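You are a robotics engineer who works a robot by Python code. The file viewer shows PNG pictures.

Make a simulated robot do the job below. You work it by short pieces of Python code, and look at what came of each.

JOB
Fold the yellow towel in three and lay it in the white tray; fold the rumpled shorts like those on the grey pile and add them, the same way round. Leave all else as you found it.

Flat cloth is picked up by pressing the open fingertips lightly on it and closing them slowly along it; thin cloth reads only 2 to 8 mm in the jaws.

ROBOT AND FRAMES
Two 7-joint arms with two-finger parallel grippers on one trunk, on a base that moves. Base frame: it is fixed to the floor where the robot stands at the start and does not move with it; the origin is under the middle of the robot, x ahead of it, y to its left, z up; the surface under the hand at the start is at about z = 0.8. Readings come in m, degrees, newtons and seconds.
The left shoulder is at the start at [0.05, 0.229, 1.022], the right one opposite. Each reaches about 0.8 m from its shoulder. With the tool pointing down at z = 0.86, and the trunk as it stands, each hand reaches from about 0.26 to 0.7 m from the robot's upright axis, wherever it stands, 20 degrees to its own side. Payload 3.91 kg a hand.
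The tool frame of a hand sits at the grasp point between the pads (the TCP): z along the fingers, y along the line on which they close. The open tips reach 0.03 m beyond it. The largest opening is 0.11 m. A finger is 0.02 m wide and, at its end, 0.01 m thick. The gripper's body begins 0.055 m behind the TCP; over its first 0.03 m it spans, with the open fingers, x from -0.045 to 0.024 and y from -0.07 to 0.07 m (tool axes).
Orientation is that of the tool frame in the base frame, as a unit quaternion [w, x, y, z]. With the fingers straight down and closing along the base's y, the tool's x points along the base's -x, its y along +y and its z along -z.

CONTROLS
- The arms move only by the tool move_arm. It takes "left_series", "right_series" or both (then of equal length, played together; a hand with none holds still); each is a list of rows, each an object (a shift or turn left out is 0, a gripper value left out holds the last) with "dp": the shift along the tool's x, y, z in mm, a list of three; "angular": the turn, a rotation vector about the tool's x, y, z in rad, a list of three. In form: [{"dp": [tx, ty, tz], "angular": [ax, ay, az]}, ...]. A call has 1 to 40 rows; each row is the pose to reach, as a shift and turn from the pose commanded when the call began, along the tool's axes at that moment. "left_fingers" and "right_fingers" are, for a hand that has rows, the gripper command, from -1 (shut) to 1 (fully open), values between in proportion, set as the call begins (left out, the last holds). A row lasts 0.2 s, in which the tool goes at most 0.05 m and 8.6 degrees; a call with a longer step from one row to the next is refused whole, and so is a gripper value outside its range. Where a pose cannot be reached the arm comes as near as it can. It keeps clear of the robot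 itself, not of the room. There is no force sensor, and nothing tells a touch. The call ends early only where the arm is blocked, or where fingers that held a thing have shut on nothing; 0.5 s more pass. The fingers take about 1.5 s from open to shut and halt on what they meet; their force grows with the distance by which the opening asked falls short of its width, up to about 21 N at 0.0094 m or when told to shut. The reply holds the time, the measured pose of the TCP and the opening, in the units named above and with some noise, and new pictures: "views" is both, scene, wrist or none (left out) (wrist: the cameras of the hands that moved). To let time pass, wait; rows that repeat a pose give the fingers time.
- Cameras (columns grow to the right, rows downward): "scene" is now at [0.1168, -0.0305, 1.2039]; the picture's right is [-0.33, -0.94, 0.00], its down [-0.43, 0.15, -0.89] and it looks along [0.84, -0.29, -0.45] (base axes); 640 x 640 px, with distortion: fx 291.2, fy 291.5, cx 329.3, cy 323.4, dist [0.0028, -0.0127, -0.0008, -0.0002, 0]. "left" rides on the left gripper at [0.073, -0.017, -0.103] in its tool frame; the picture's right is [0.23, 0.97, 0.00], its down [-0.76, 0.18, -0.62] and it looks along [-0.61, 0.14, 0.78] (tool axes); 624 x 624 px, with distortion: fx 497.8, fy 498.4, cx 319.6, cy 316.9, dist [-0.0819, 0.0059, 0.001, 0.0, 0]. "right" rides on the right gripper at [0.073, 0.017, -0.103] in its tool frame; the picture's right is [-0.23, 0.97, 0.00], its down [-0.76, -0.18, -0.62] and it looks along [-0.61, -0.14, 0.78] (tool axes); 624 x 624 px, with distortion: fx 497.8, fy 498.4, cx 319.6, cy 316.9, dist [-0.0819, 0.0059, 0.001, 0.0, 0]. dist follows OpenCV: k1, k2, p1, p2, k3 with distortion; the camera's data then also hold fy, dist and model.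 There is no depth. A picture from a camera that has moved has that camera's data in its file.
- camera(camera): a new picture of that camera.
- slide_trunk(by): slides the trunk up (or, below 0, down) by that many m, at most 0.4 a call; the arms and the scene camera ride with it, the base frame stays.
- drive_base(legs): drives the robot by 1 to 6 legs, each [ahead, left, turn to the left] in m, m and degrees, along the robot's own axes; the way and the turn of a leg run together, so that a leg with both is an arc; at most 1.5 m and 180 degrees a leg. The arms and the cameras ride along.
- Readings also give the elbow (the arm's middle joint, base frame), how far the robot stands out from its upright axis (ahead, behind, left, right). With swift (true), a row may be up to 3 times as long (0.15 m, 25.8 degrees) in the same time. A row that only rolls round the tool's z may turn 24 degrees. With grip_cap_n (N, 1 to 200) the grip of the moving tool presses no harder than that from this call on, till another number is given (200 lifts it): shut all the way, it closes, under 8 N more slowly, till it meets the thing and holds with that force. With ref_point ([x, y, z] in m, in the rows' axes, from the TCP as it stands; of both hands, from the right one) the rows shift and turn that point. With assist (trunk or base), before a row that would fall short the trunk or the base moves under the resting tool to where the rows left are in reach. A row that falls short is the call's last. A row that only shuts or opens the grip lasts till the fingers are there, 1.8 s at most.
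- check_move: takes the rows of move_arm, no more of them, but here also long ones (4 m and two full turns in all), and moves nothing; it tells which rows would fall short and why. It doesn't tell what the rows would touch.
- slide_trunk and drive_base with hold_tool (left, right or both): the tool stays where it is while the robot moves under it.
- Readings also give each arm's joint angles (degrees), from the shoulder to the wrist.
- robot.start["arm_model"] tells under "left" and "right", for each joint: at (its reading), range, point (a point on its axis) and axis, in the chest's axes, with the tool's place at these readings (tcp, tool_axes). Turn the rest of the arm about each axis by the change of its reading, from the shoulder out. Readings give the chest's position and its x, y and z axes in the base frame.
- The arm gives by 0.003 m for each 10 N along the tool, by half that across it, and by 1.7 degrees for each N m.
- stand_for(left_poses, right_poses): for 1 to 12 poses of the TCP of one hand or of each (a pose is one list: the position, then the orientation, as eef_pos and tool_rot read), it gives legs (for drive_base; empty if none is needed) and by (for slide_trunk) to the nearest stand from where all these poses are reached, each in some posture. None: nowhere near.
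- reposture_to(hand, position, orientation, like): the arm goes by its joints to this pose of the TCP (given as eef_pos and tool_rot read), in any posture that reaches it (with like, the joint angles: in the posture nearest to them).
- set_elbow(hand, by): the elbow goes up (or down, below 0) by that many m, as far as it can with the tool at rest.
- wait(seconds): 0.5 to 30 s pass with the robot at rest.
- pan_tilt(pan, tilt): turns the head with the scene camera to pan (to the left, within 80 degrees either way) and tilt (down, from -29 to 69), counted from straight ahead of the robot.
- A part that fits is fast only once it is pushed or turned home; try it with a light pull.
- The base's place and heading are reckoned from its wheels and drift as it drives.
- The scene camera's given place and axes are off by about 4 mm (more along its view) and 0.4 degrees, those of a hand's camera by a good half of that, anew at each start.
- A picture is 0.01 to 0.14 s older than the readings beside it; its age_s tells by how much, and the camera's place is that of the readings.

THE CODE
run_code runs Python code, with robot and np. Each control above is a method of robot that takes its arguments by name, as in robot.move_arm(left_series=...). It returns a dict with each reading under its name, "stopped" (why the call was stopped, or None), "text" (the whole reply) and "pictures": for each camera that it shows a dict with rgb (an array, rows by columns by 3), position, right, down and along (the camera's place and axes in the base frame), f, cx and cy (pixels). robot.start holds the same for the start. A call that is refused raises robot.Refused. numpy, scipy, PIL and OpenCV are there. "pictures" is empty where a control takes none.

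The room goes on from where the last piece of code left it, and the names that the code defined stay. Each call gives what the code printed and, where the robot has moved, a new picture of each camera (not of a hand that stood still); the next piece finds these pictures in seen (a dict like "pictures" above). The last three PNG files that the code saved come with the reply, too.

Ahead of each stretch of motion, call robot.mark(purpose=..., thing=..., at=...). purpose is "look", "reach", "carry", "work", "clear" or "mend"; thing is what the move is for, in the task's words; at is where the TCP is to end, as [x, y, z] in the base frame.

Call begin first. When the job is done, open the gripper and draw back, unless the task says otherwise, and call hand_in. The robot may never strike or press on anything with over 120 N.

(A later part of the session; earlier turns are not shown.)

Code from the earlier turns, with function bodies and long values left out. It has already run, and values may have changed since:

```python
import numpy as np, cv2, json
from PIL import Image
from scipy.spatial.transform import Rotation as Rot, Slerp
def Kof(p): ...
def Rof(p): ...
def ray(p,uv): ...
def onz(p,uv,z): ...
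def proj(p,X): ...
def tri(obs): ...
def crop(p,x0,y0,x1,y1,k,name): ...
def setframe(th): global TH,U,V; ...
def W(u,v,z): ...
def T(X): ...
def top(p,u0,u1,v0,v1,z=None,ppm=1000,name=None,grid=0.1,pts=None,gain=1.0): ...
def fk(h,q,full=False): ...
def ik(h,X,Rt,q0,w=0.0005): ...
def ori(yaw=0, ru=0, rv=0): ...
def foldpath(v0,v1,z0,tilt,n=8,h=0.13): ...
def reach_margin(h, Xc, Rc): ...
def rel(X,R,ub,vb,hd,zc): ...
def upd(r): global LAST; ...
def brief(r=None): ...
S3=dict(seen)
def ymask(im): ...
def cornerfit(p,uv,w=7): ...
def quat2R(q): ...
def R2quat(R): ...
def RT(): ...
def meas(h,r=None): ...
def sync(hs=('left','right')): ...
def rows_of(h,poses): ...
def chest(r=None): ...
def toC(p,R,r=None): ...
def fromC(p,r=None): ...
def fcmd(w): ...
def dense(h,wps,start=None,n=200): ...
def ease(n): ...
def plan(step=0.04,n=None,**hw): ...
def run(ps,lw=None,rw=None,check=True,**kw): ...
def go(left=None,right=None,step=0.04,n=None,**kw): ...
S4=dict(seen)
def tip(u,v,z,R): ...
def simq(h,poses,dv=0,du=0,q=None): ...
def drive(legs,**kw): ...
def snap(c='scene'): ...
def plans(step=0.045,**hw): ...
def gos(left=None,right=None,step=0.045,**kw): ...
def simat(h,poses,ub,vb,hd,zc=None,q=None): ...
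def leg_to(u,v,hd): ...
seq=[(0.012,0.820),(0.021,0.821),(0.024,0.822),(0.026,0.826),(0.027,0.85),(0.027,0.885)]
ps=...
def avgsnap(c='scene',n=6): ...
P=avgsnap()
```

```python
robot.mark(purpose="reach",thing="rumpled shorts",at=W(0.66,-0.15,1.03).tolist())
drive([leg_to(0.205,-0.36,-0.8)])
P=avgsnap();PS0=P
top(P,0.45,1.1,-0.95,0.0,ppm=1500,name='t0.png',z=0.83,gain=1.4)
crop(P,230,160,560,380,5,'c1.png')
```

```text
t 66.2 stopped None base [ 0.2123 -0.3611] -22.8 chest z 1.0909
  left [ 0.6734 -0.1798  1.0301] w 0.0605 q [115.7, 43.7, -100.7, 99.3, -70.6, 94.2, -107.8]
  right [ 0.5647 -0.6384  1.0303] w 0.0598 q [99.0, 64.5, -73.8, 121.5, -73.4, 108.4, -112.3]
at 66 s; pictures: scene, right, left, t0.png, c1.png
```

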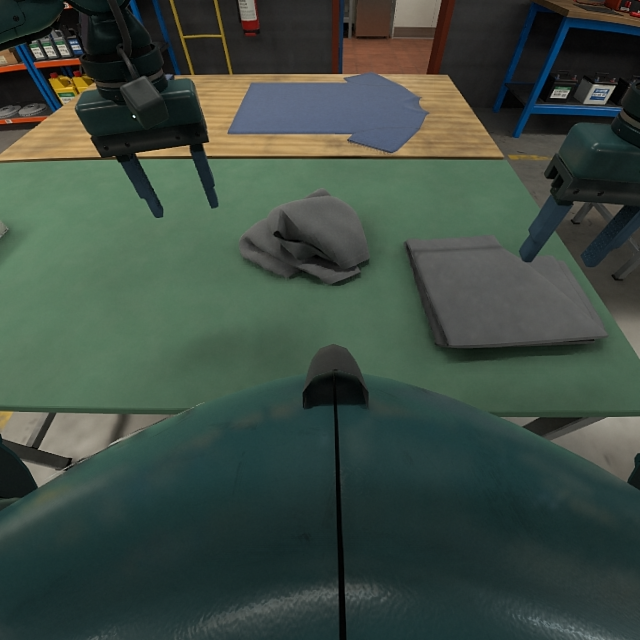

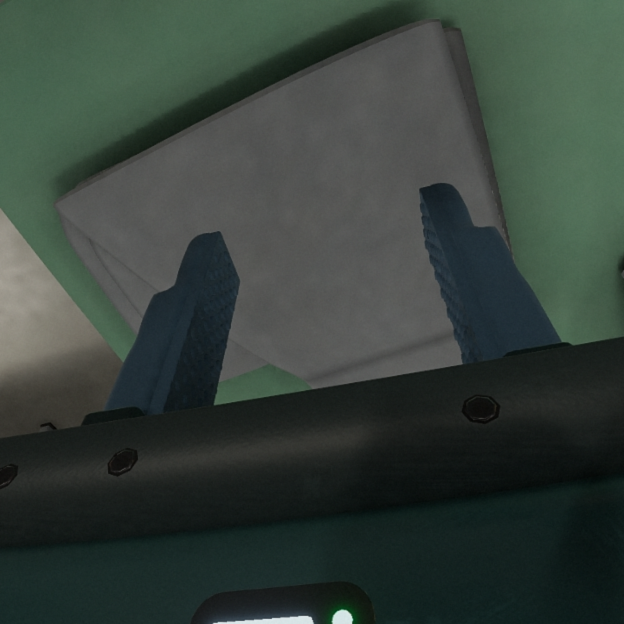

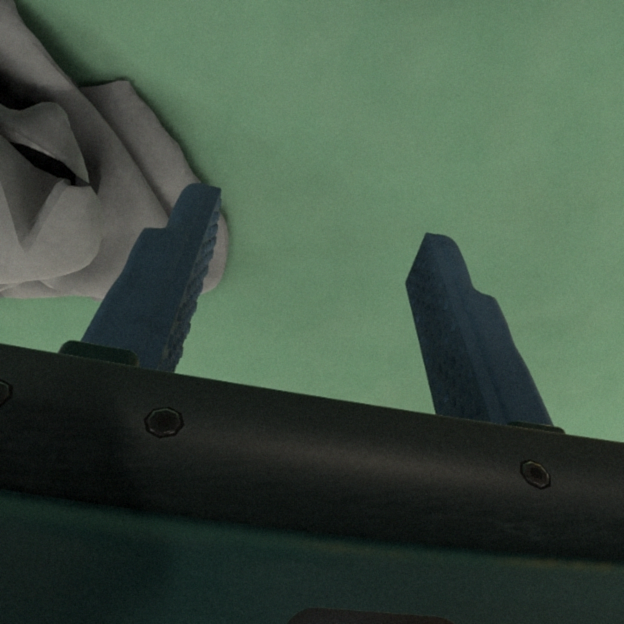

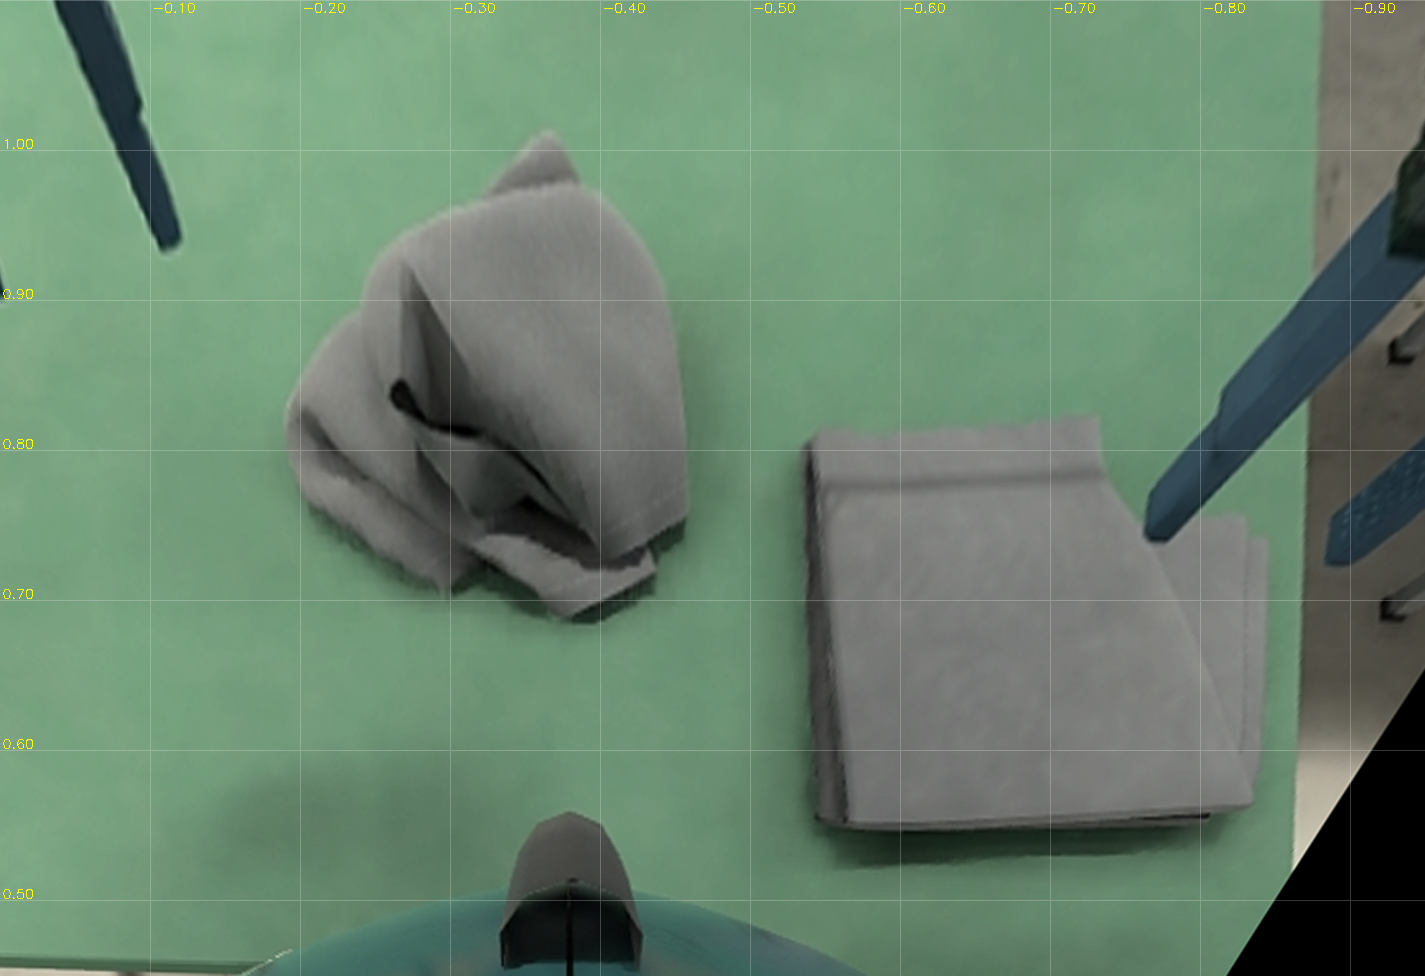

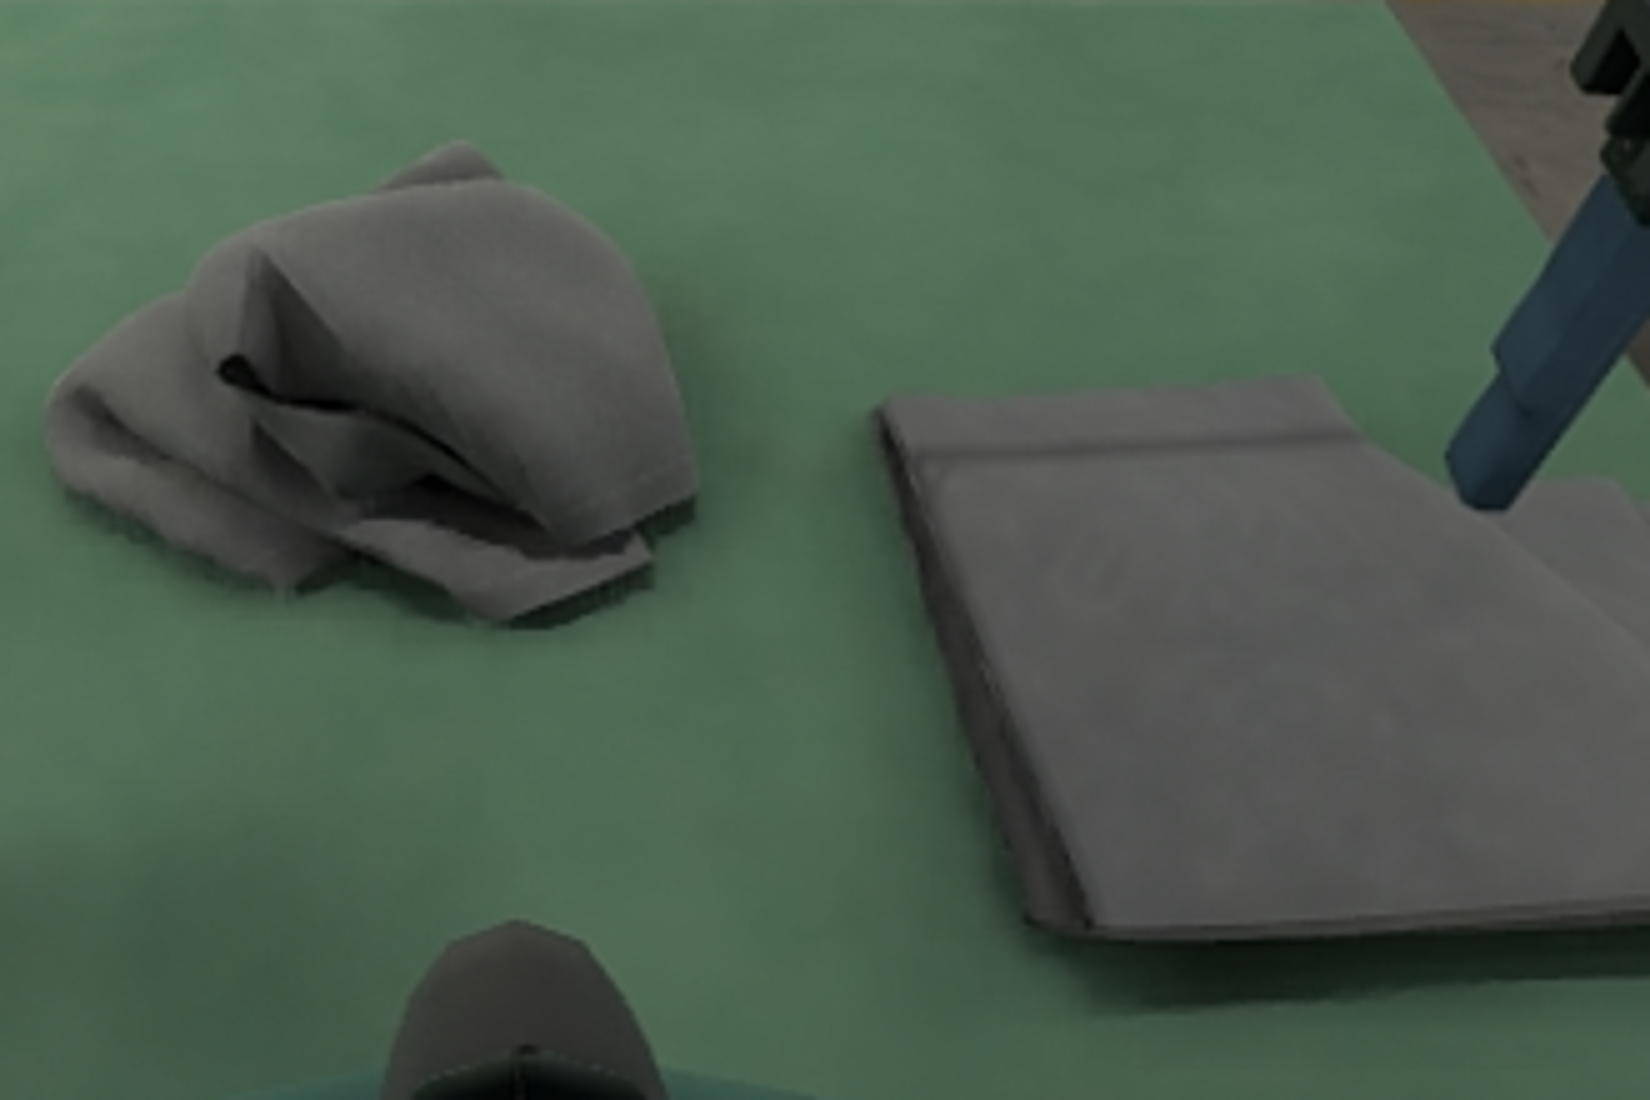

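```python
def enh(p,x0,y0,x1,y1,k,name,lo=20,hi=130):
    a=p['rgb'][y0:y1,x0:x1].astype(float);a=np.clip((a-lo)/(hi-lo),0,1)*255
    Image.fromarray(a.astype(np.uint8)).resize((int((x1-x0)*k),int((y1-y0)*k)),Image.BICUBIC).save(name)
PR=avgsnap('right');PL=avgsnap('left')
enh(PR,30,0,560,430,2.8,'c1.png',30,120)
enh(PS0,390,215,625,370,6.5,'c2.png',25,115)
enh(S4['right'],0,20,340,370,4,'c3.png',15,125)
```

```text
at 66 s; pictures: c1.png, c2.png, c3.png
```

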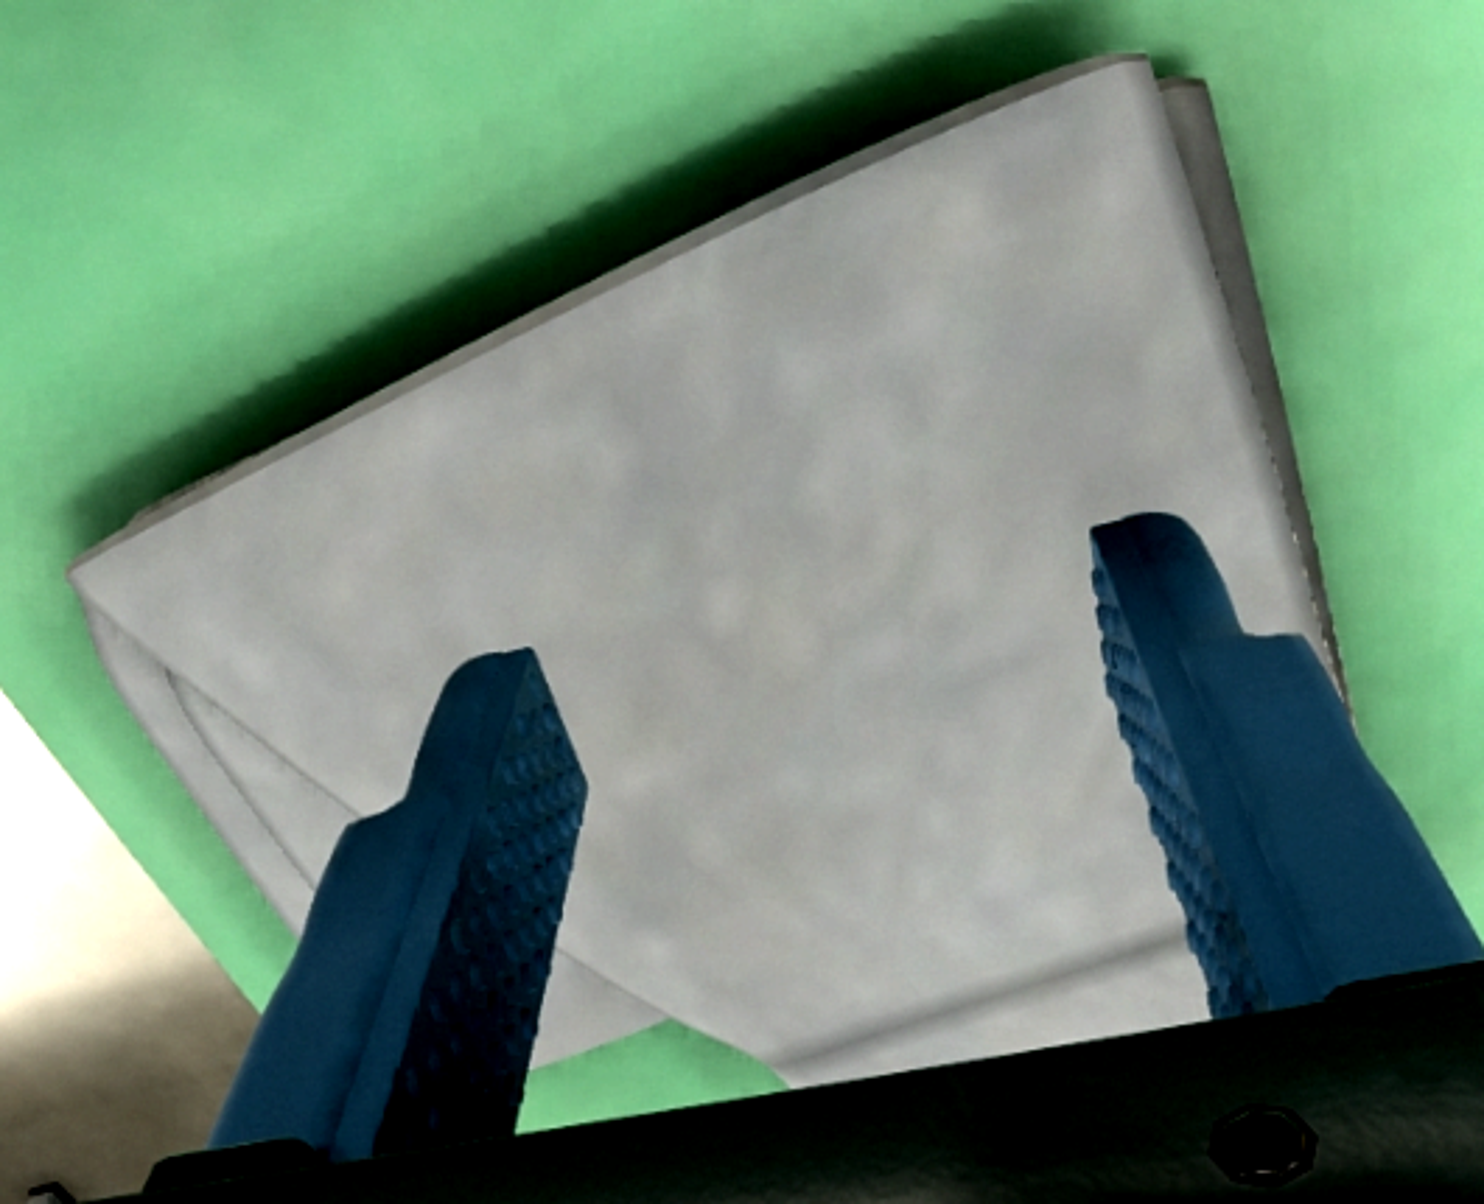

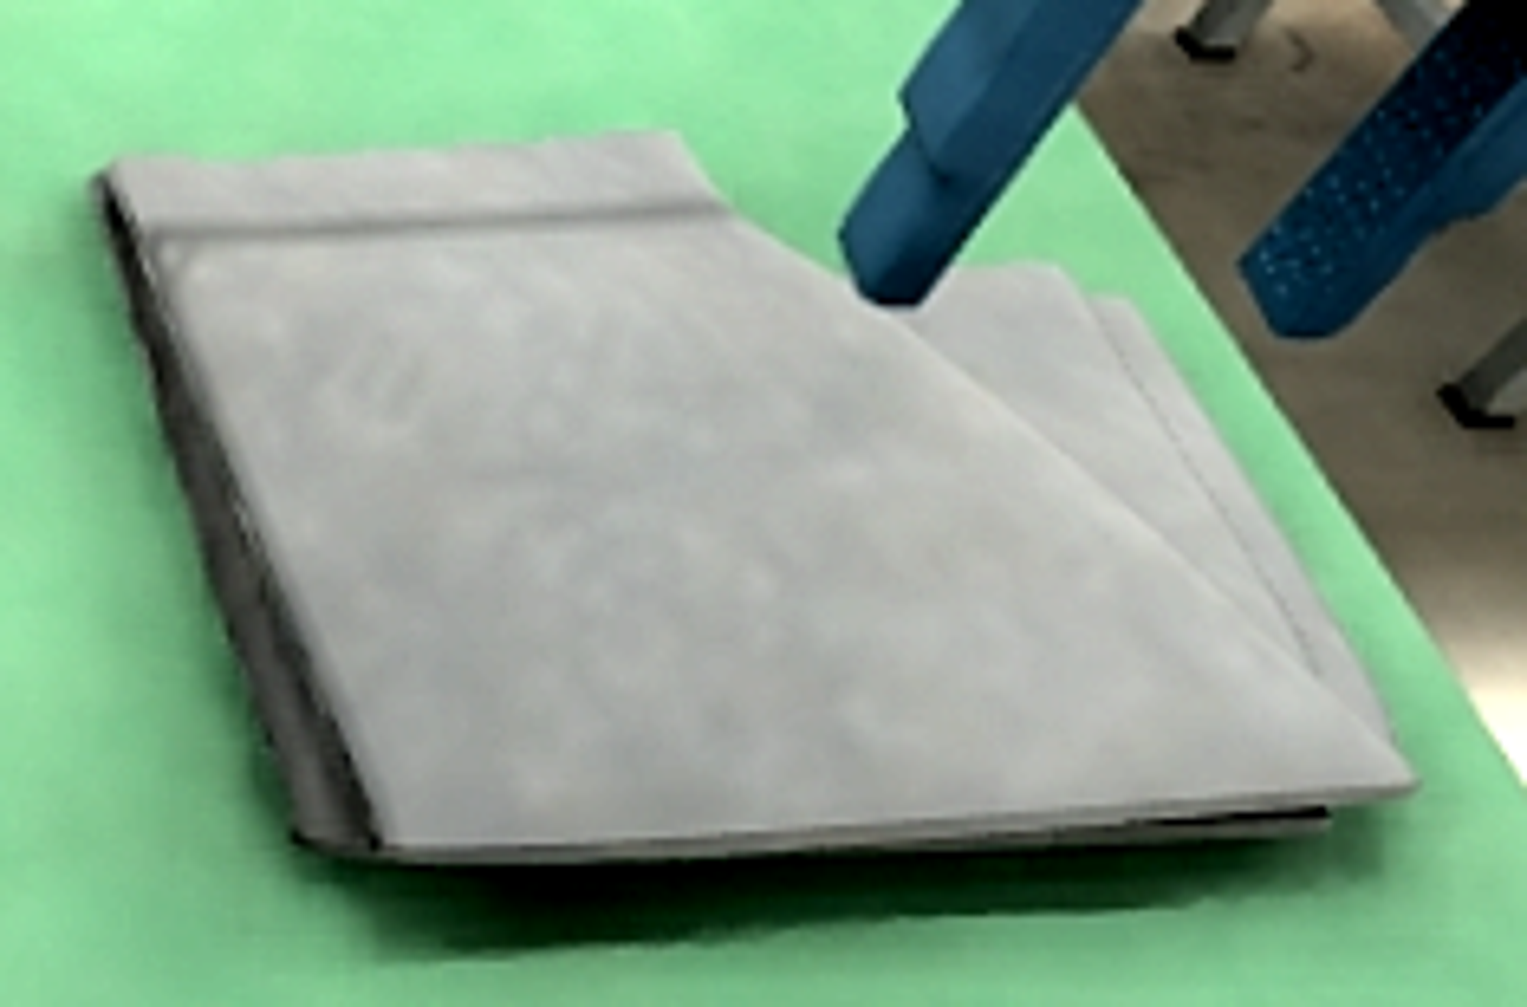

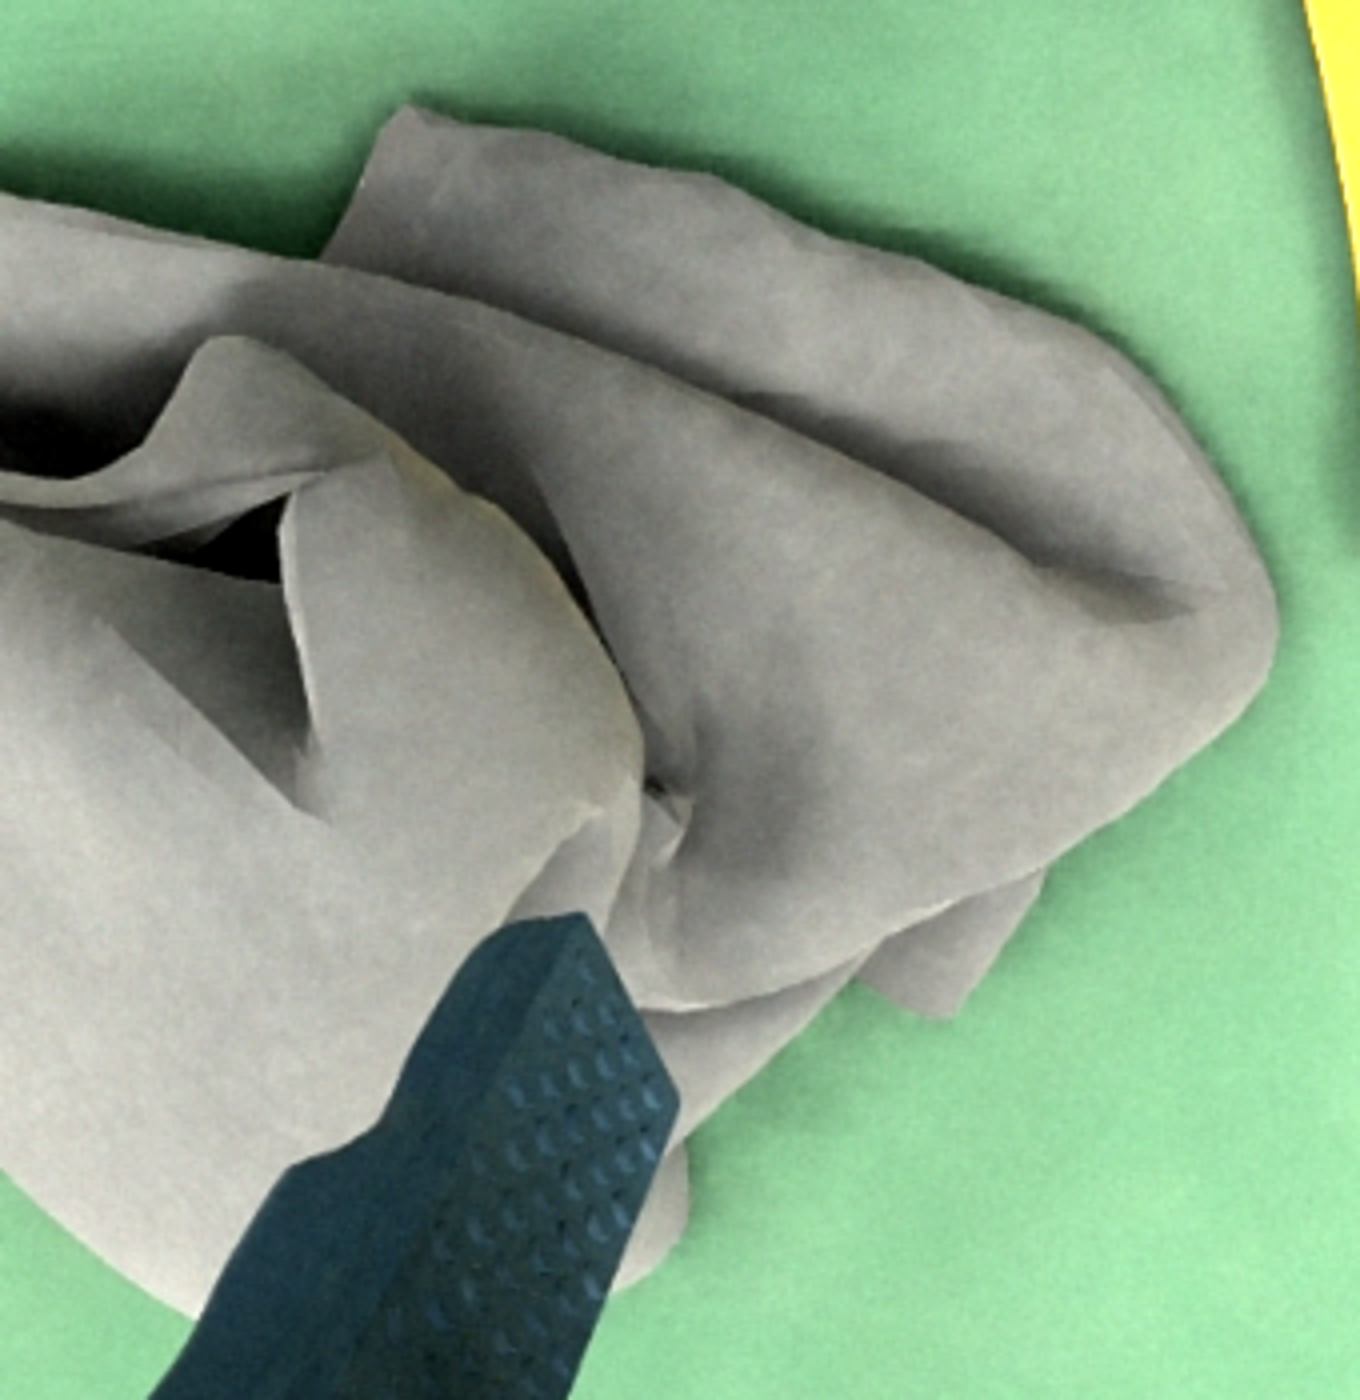

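```python
robot.mark(purpose="reach",thing="rumpled shorts",at=W(0.71,-0.42,1.02).tolist())
go(right=[([0.71,-0.42,1.02],ori(28))],rw=0.11,step=0.048)
PR1=avgsnap('right',4);enh(PR1,100,0,624,420,3,'c1.png',15,135)
```

```text
right at [ 0.7103 -0.4212  1.0198] err mm [ 0.3 -1.2 -0.2] deg 0.3 w 0.1098
at 69 s; pictures: scene, right, c1.png
```

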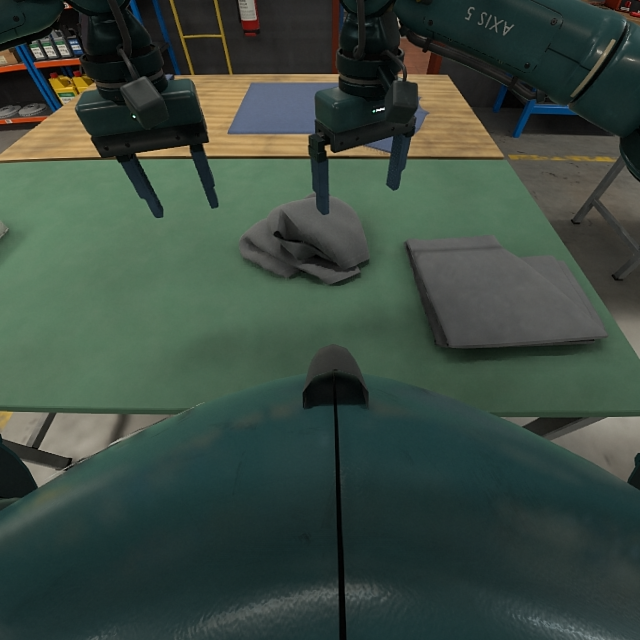

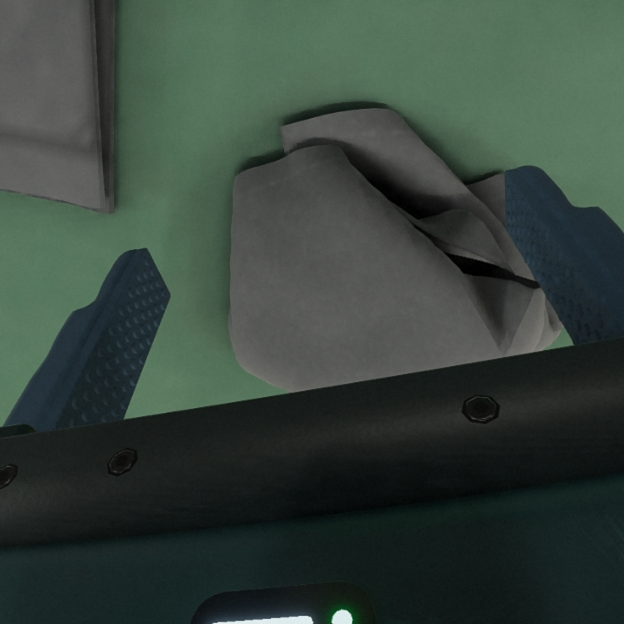

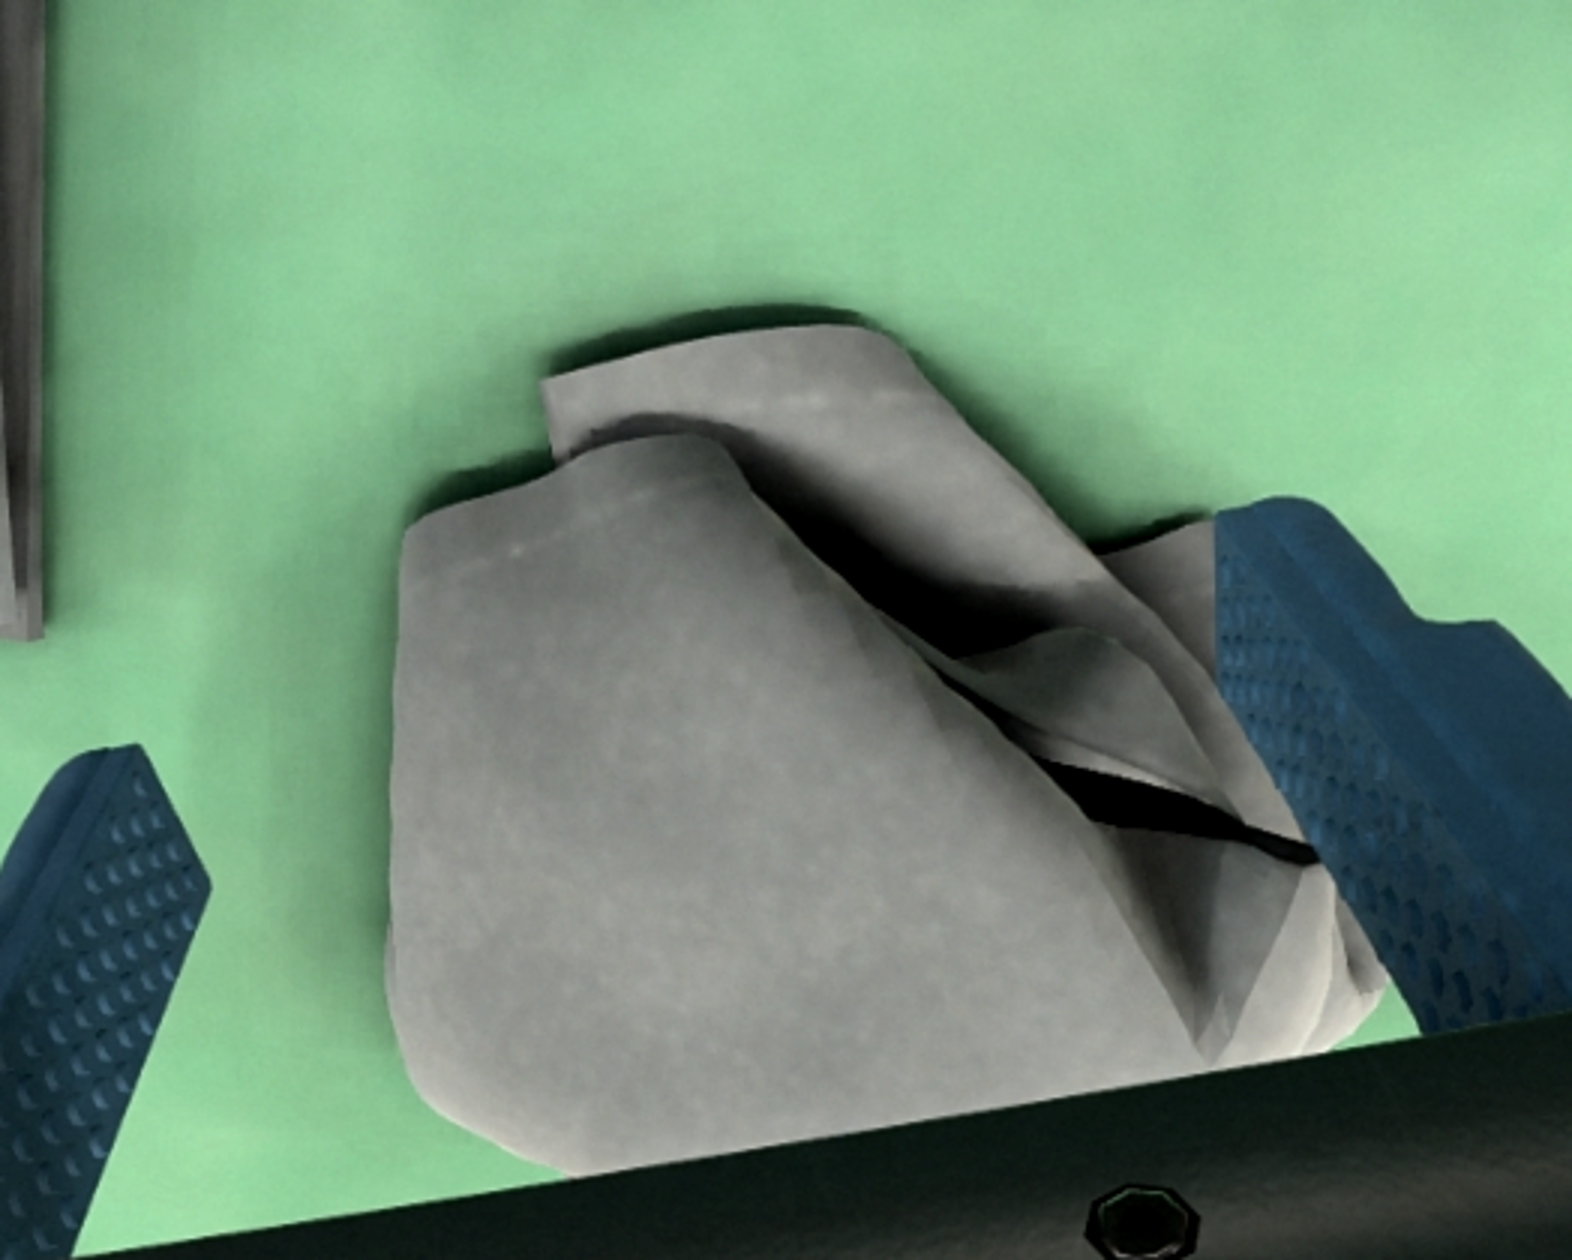

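```python
import os,glob
fs=sorted(glob.glob('**/*',recursive=True));print(len(fs),fs[:40])
enh(PL,0,0,260,320,4.5,'c1.png',15,135)
enh(S3['right'],200,230,540,420,4.5,'c2.png',15,135)
```

```text
276 ['c1.png', 'c2.png', 'c3.png', 'now.json', 'pics', 'pics/000_left.json', 'pics/000_left.png', 'pics/000_right.json', 'pics/000_right.png', 'pics/000_scene.json', 'pics/000_scene.png', 'pics/001_left.json', 'pics/001_left.png', 'pics/001_right.json', 'pics/001_right.png', 'pics/001_scene.json', 'pics/001_scene.png', 'pics/002_scene.json', 'pics/002_scene.png', 'pics/003_left.json', 'pics/003_left.png', 'pics/003_right.json', 'pics/003_right.png', 'pics/003_scene.json', 'pics/003_scene.png', 'pics/004_scene.json', 'pics/004_scene.png', 'pics/005_left.json', 'pics/005_left.png', 'pics/005_right.json', 'pics/005_right.png', 'pics/005_scene.json', 'pics/005_scene.png', 'pics/007_scene.json', 'pics/007_scene.png', 'pics/008_left.json', 'pics/008_left.png', 'pics/008_right.json', 'pics/008_right.png', 'pics/008_scene.json']
at 69 s; pictures: c1.png, c2.png
```

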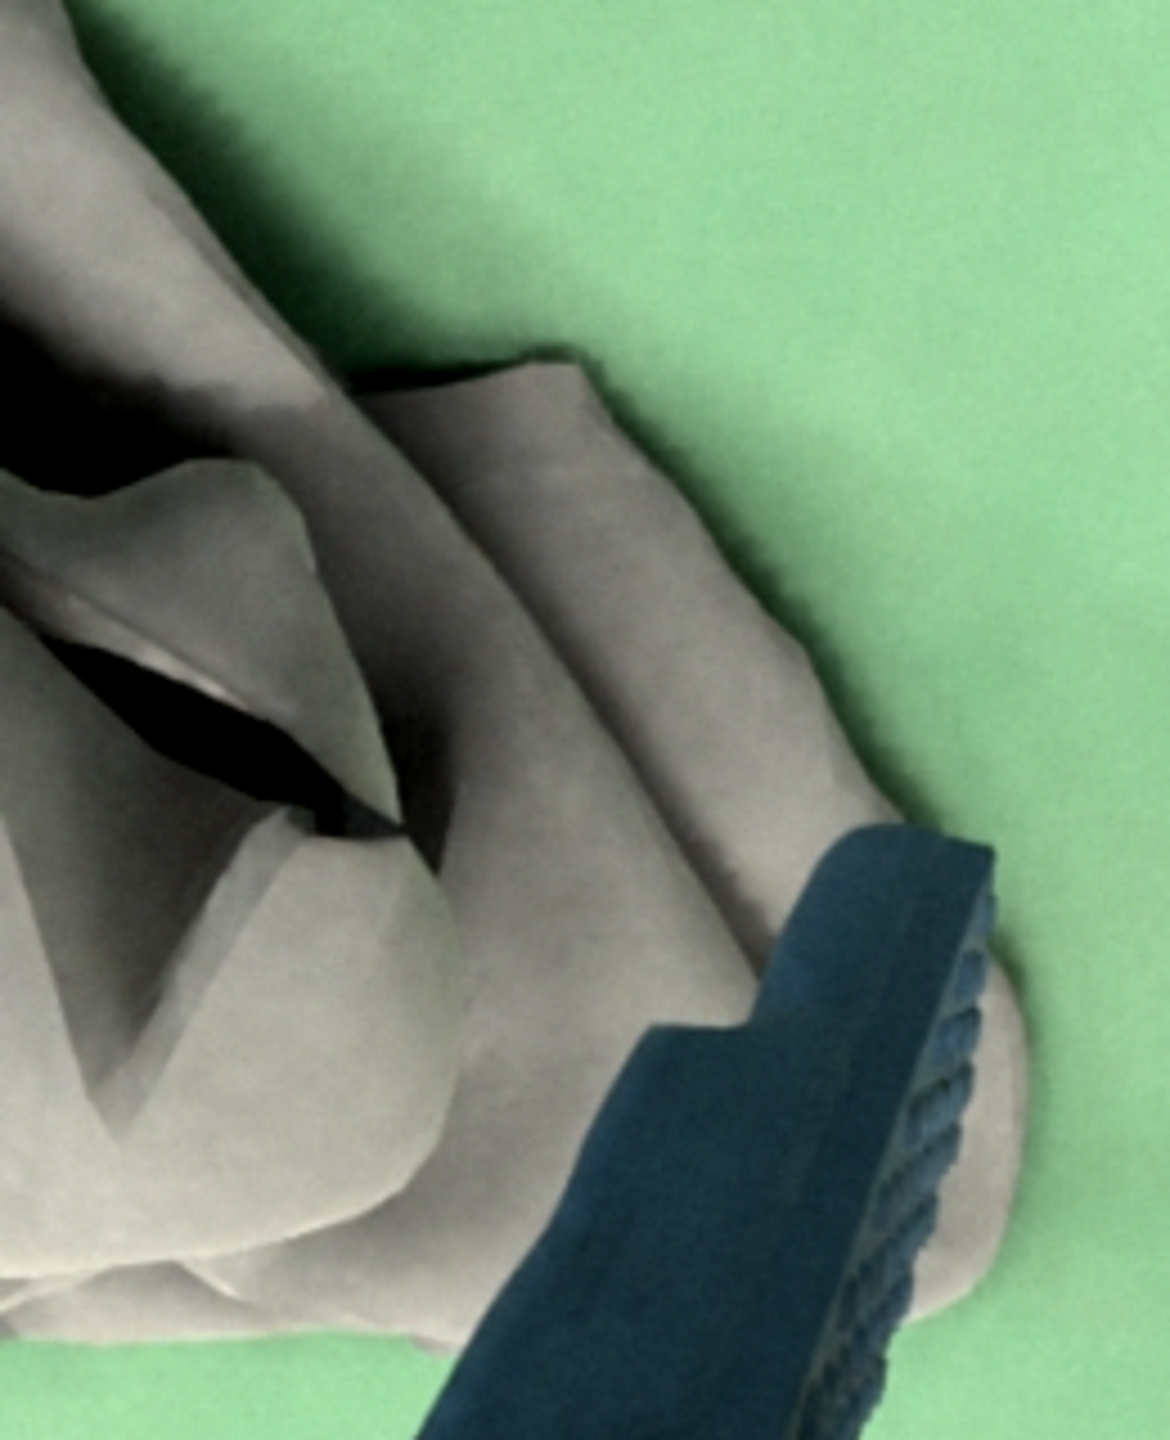

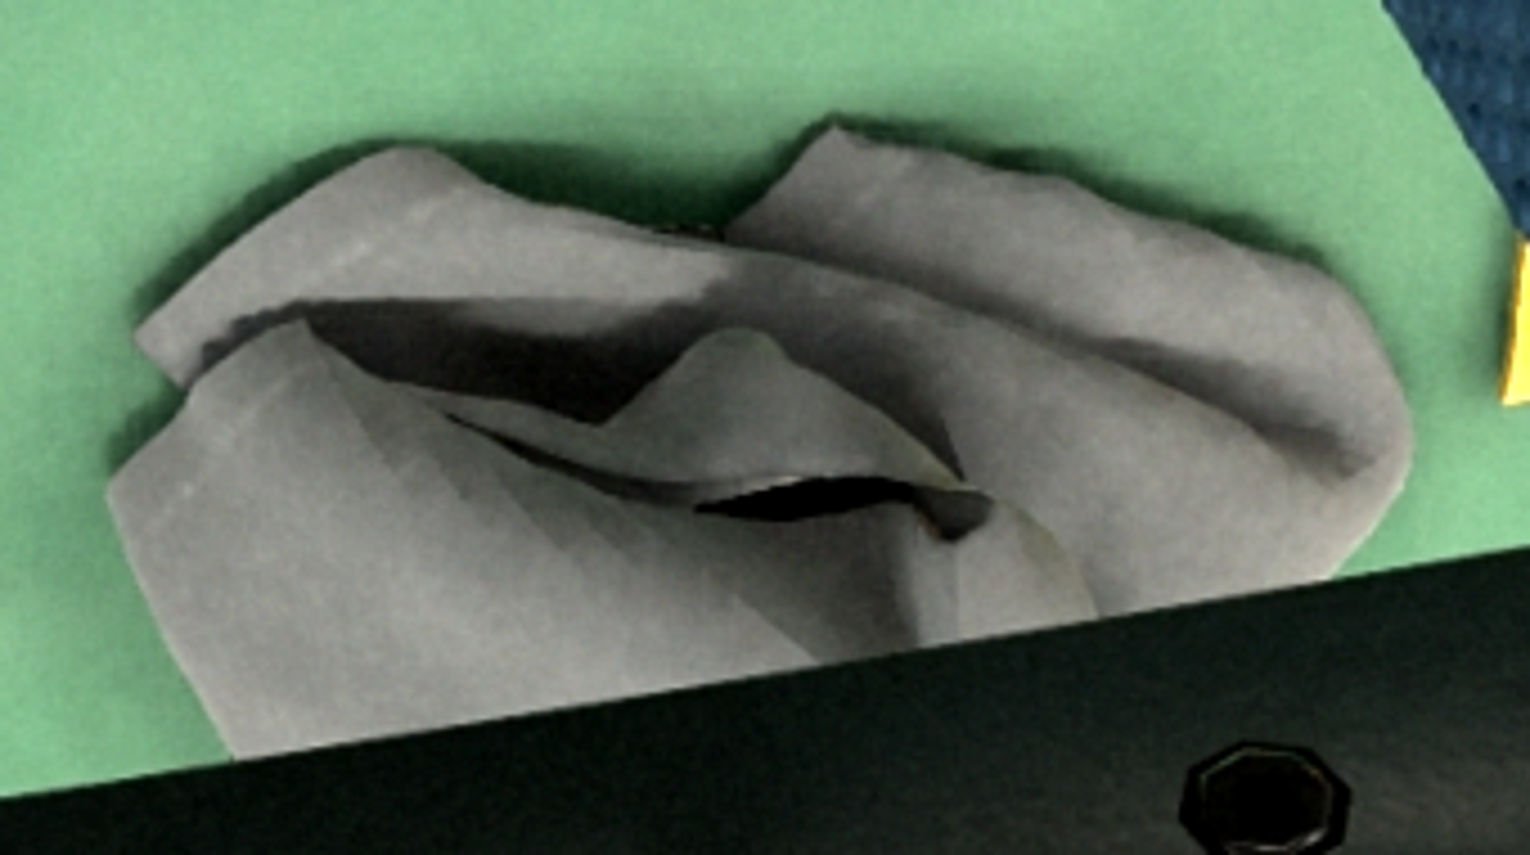

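```python
pts={'C1':((369.0,259.0),(234.5,176.5)),'D1':((360.5,273.0),(280.5,126.5)),'Dbend':((332,284),(388,108)),'Cbend':((346,268),(338,146)),'V':((282,210),(503,354))}
for k,(a,b) in pts.items():
    X,res=tri([(PS0,a),(PR1,b)]);print(k,T(X).round(4),np.round(res,4))
X,res=tri([(PS0,(287.5,277.5)),(PL,(128,81))]);print('A',T(X).round(4),np.round(res,4))
print('A on table',T(onz(PL,(128,81),0.808)).round(4),T(onz(PL,(178,145),0.808)).round(4),T(onz(PL,(80,88),0.812)).round(4))
X,res=tri([(PS0,(434,344)),(PR,(460,29))]);print('pile low nl',T(X).round(4),np.round(res,4))
X,res=tri([(PS0,(449,345.5)),(PR,(439,21))]);print('pile top nl',T(X).round(4),np.round(res,4))
X,res=tri([(PS0,(608,335.5)),(PR,(55,204))]);print('pile top nr',T(X).round(4),np.round(res,4))
X,res=tri([(PS0,(408,239.5)),(PR1,(104,208))]);print('pile top fl',T(X).round(4),np.round(res,4))
X,res=tri([(PS0,(404,243)),(PR1,(114,212))]);print('pile low fl',T(X).round(4),np.round(res,4))
top(PR1,0.62,1.0,-0.6,-0.15,ppm=2800,name='t0.png',z=0.82,gain=1.7,grid=0.05)
```

```text
C1 [ 0.7812 -0.4628  0.8046] [0.0005 0.0005]
D1 [ 0.7402 -0.4405  0.8052] [0.0013 0.0013]
Dbend [ 0.7109 -0.3803  0.807 ] [0.0027 0.0027]
Cbend [ 0.735  -0.4071  0.8266] [0.004 0.004]
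V [ 0.7962 -0.2917  0.915 ] [0.0019 0.0019]
A [ 0.7348 -0.2903  0.798 ] [0.0033 0.0033]
A on table [ 0.7289 -0.2853  0.808 ] [ 0.7525 -0.2432  0.808 ] [ 0.7456 -0.3102  0.812 ]
pile low nl [ 0.5661 -0.5507  0.8103] [0.0002 0.0002]
pile top nl [ 0.5525 -0.565   0.83  ] [0.0013 0.0013]
pile top nr [ 0.5613 -0.8285  0.8345] [0.0009 0.0009]
pile top fl [ 0.8134 -0.5441  0.8276] [0.0027 0.0027]
pile low fl [ 0.8267 -0.543   0.8075] [0.0018 0.0018]
at 69 s; pictures: t0.png
```

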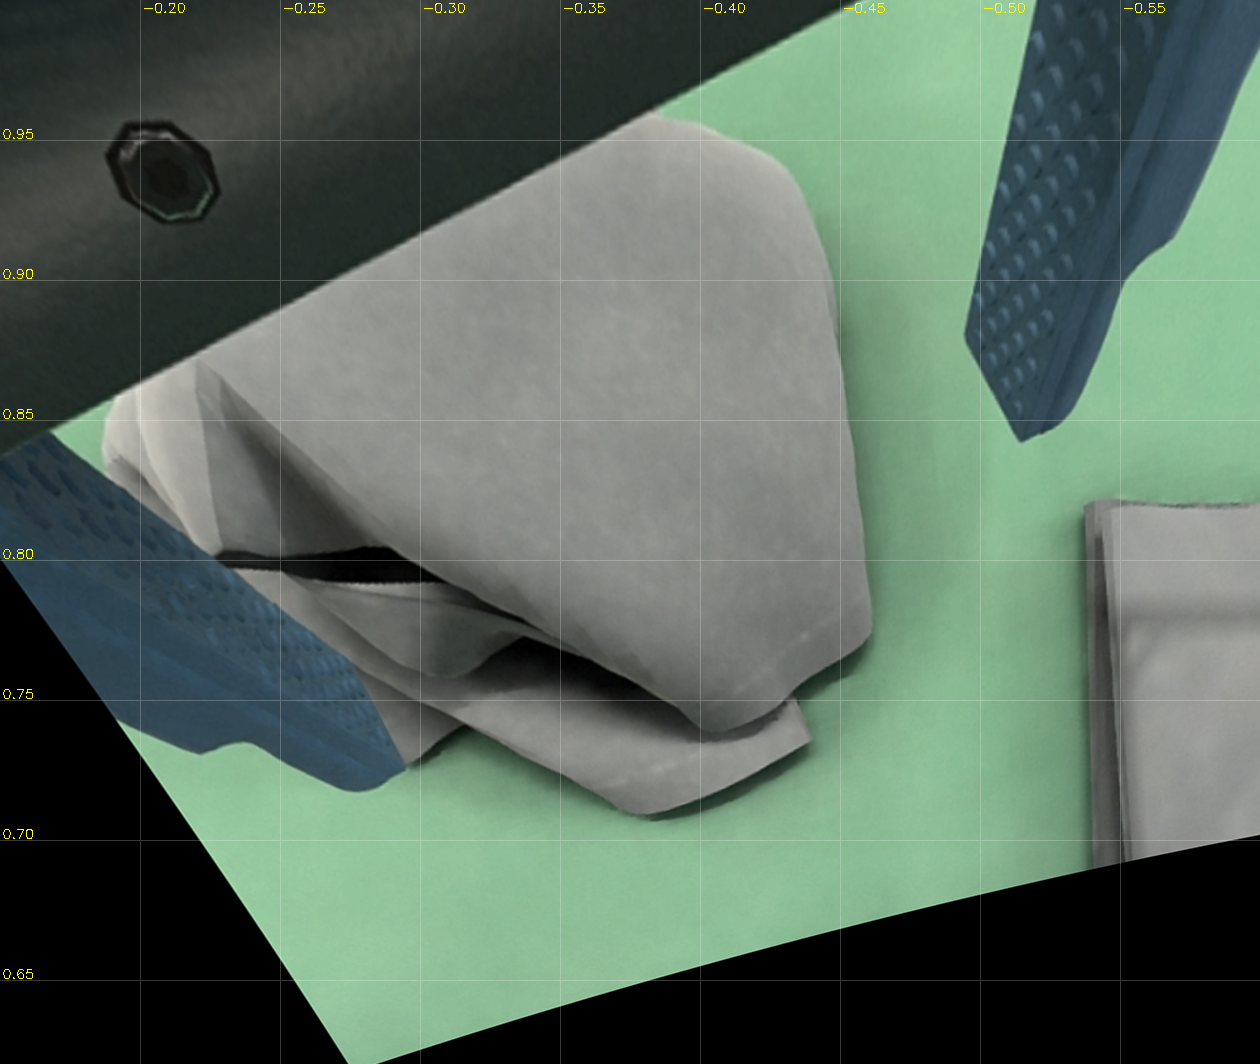

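```python
ZH=0.8025  # table height as the hands feel it
robot.mark(purpose="reach",thing="rumpled shorts, hem corner of the upper leg",at=W(0.803,-0.442,0.833).tolist())
go(right=[tip(0.80,-0.445,0.88,ori(8,3)),tip(0.803,-0.443,0.835,ori(5,3))],rw=0.044,step=0.045)
```

```text
right at [ 0.8026 -0.4459  0.8645] err mm [-0.4 -1.4 -0.5] deg 0.1 w 0.0438
at 71 s; pictures: scene, right
```

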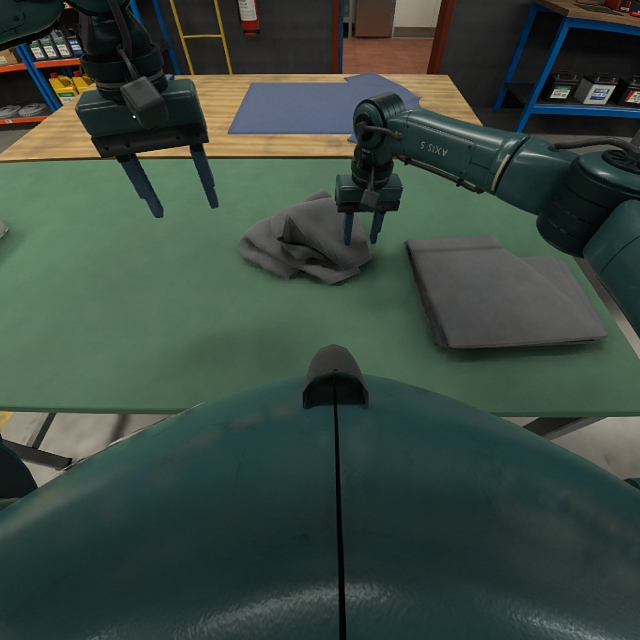

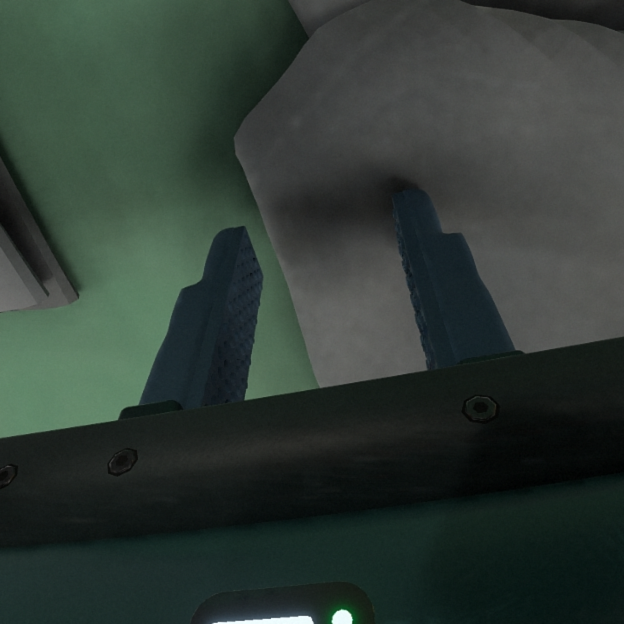

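```python
Rg=ori(5,3)
go(right=[tip(0.800,-0.444,0.8025,Rg)],n=3)
P=snap('right');Image.fromarray(P['rgb']).save('c1.png')
r=run({'right':[tip(0.800,-0.444+d,0.802,Rg) for d in(0.004,0.007,0.008)]},rw=0)
```

```text
right at [ 0.8007 -0.4462  0.841 ] err mm [ 0.7 -0.6  8.5] deg 0.9 w 0.0436
   right at [ 0.7991 -0.4374  0.8405] err mm [-0.9  0.1  8.5] deg 0.7 w 0.0099
at 74 s; pictures: scene, right, c1.png
```

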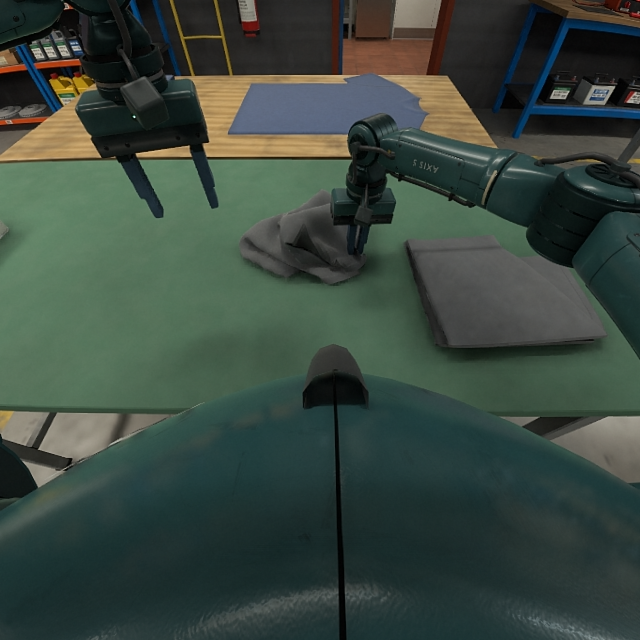

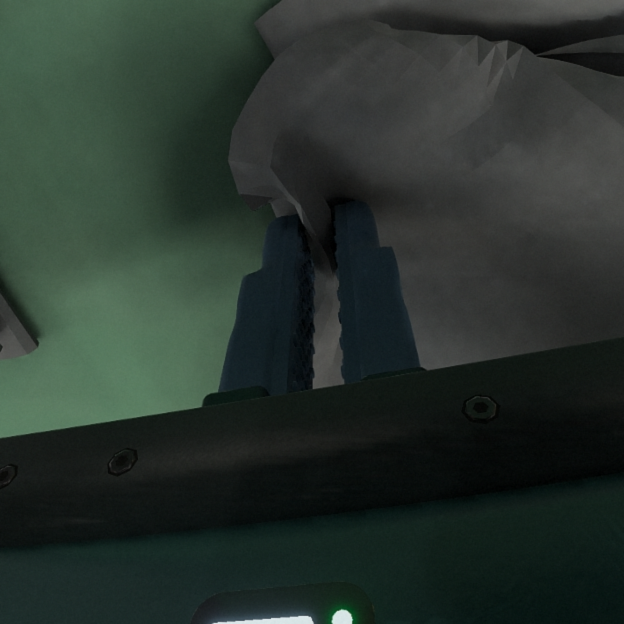

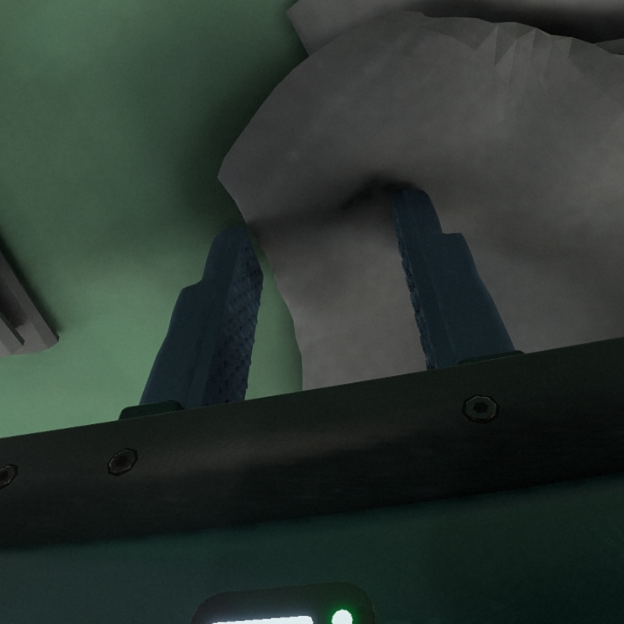

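```python
def ori2(yaw=0,roll=0,pitch=0):
    return Rot.from_euler('z',yaw,degrees=True).as_matrix()@ori(0,roll,pitch)
robot.mark(purpose="reach",thing="rumpled shorts, hem corner of the lower leg",at=W(0.755,-0.274,0.836).tolist())
Ra=ori2(60,-6)
gos(right=[tip(0.797,-0.445,0.85,ori(5,2)),tip(0.785,-0.475,0.90,ori(8,0)),tip(0.775,-0.50,0.935,ori(10,0))],
    left=[tip(0.70,-0.19,0.95,ori2(35,-2)),tip(0.735,-0.24,0.89,ori2(52,-5)),tip(0.752,-0.272,0.84,Ra)],lw=0.04)
```

```text
left at [ 0.7491 -0.2704  0.8698] err mm [-0.2 -0.  -0. ] deg 0.3 w 0.0405
   right at [ 0.7749 -0.5011  0.9653] err mm [-0.1 -1.1  0.3] deg 0.1 w 0.0037
at 76 s; pictures: scene, right, left
```

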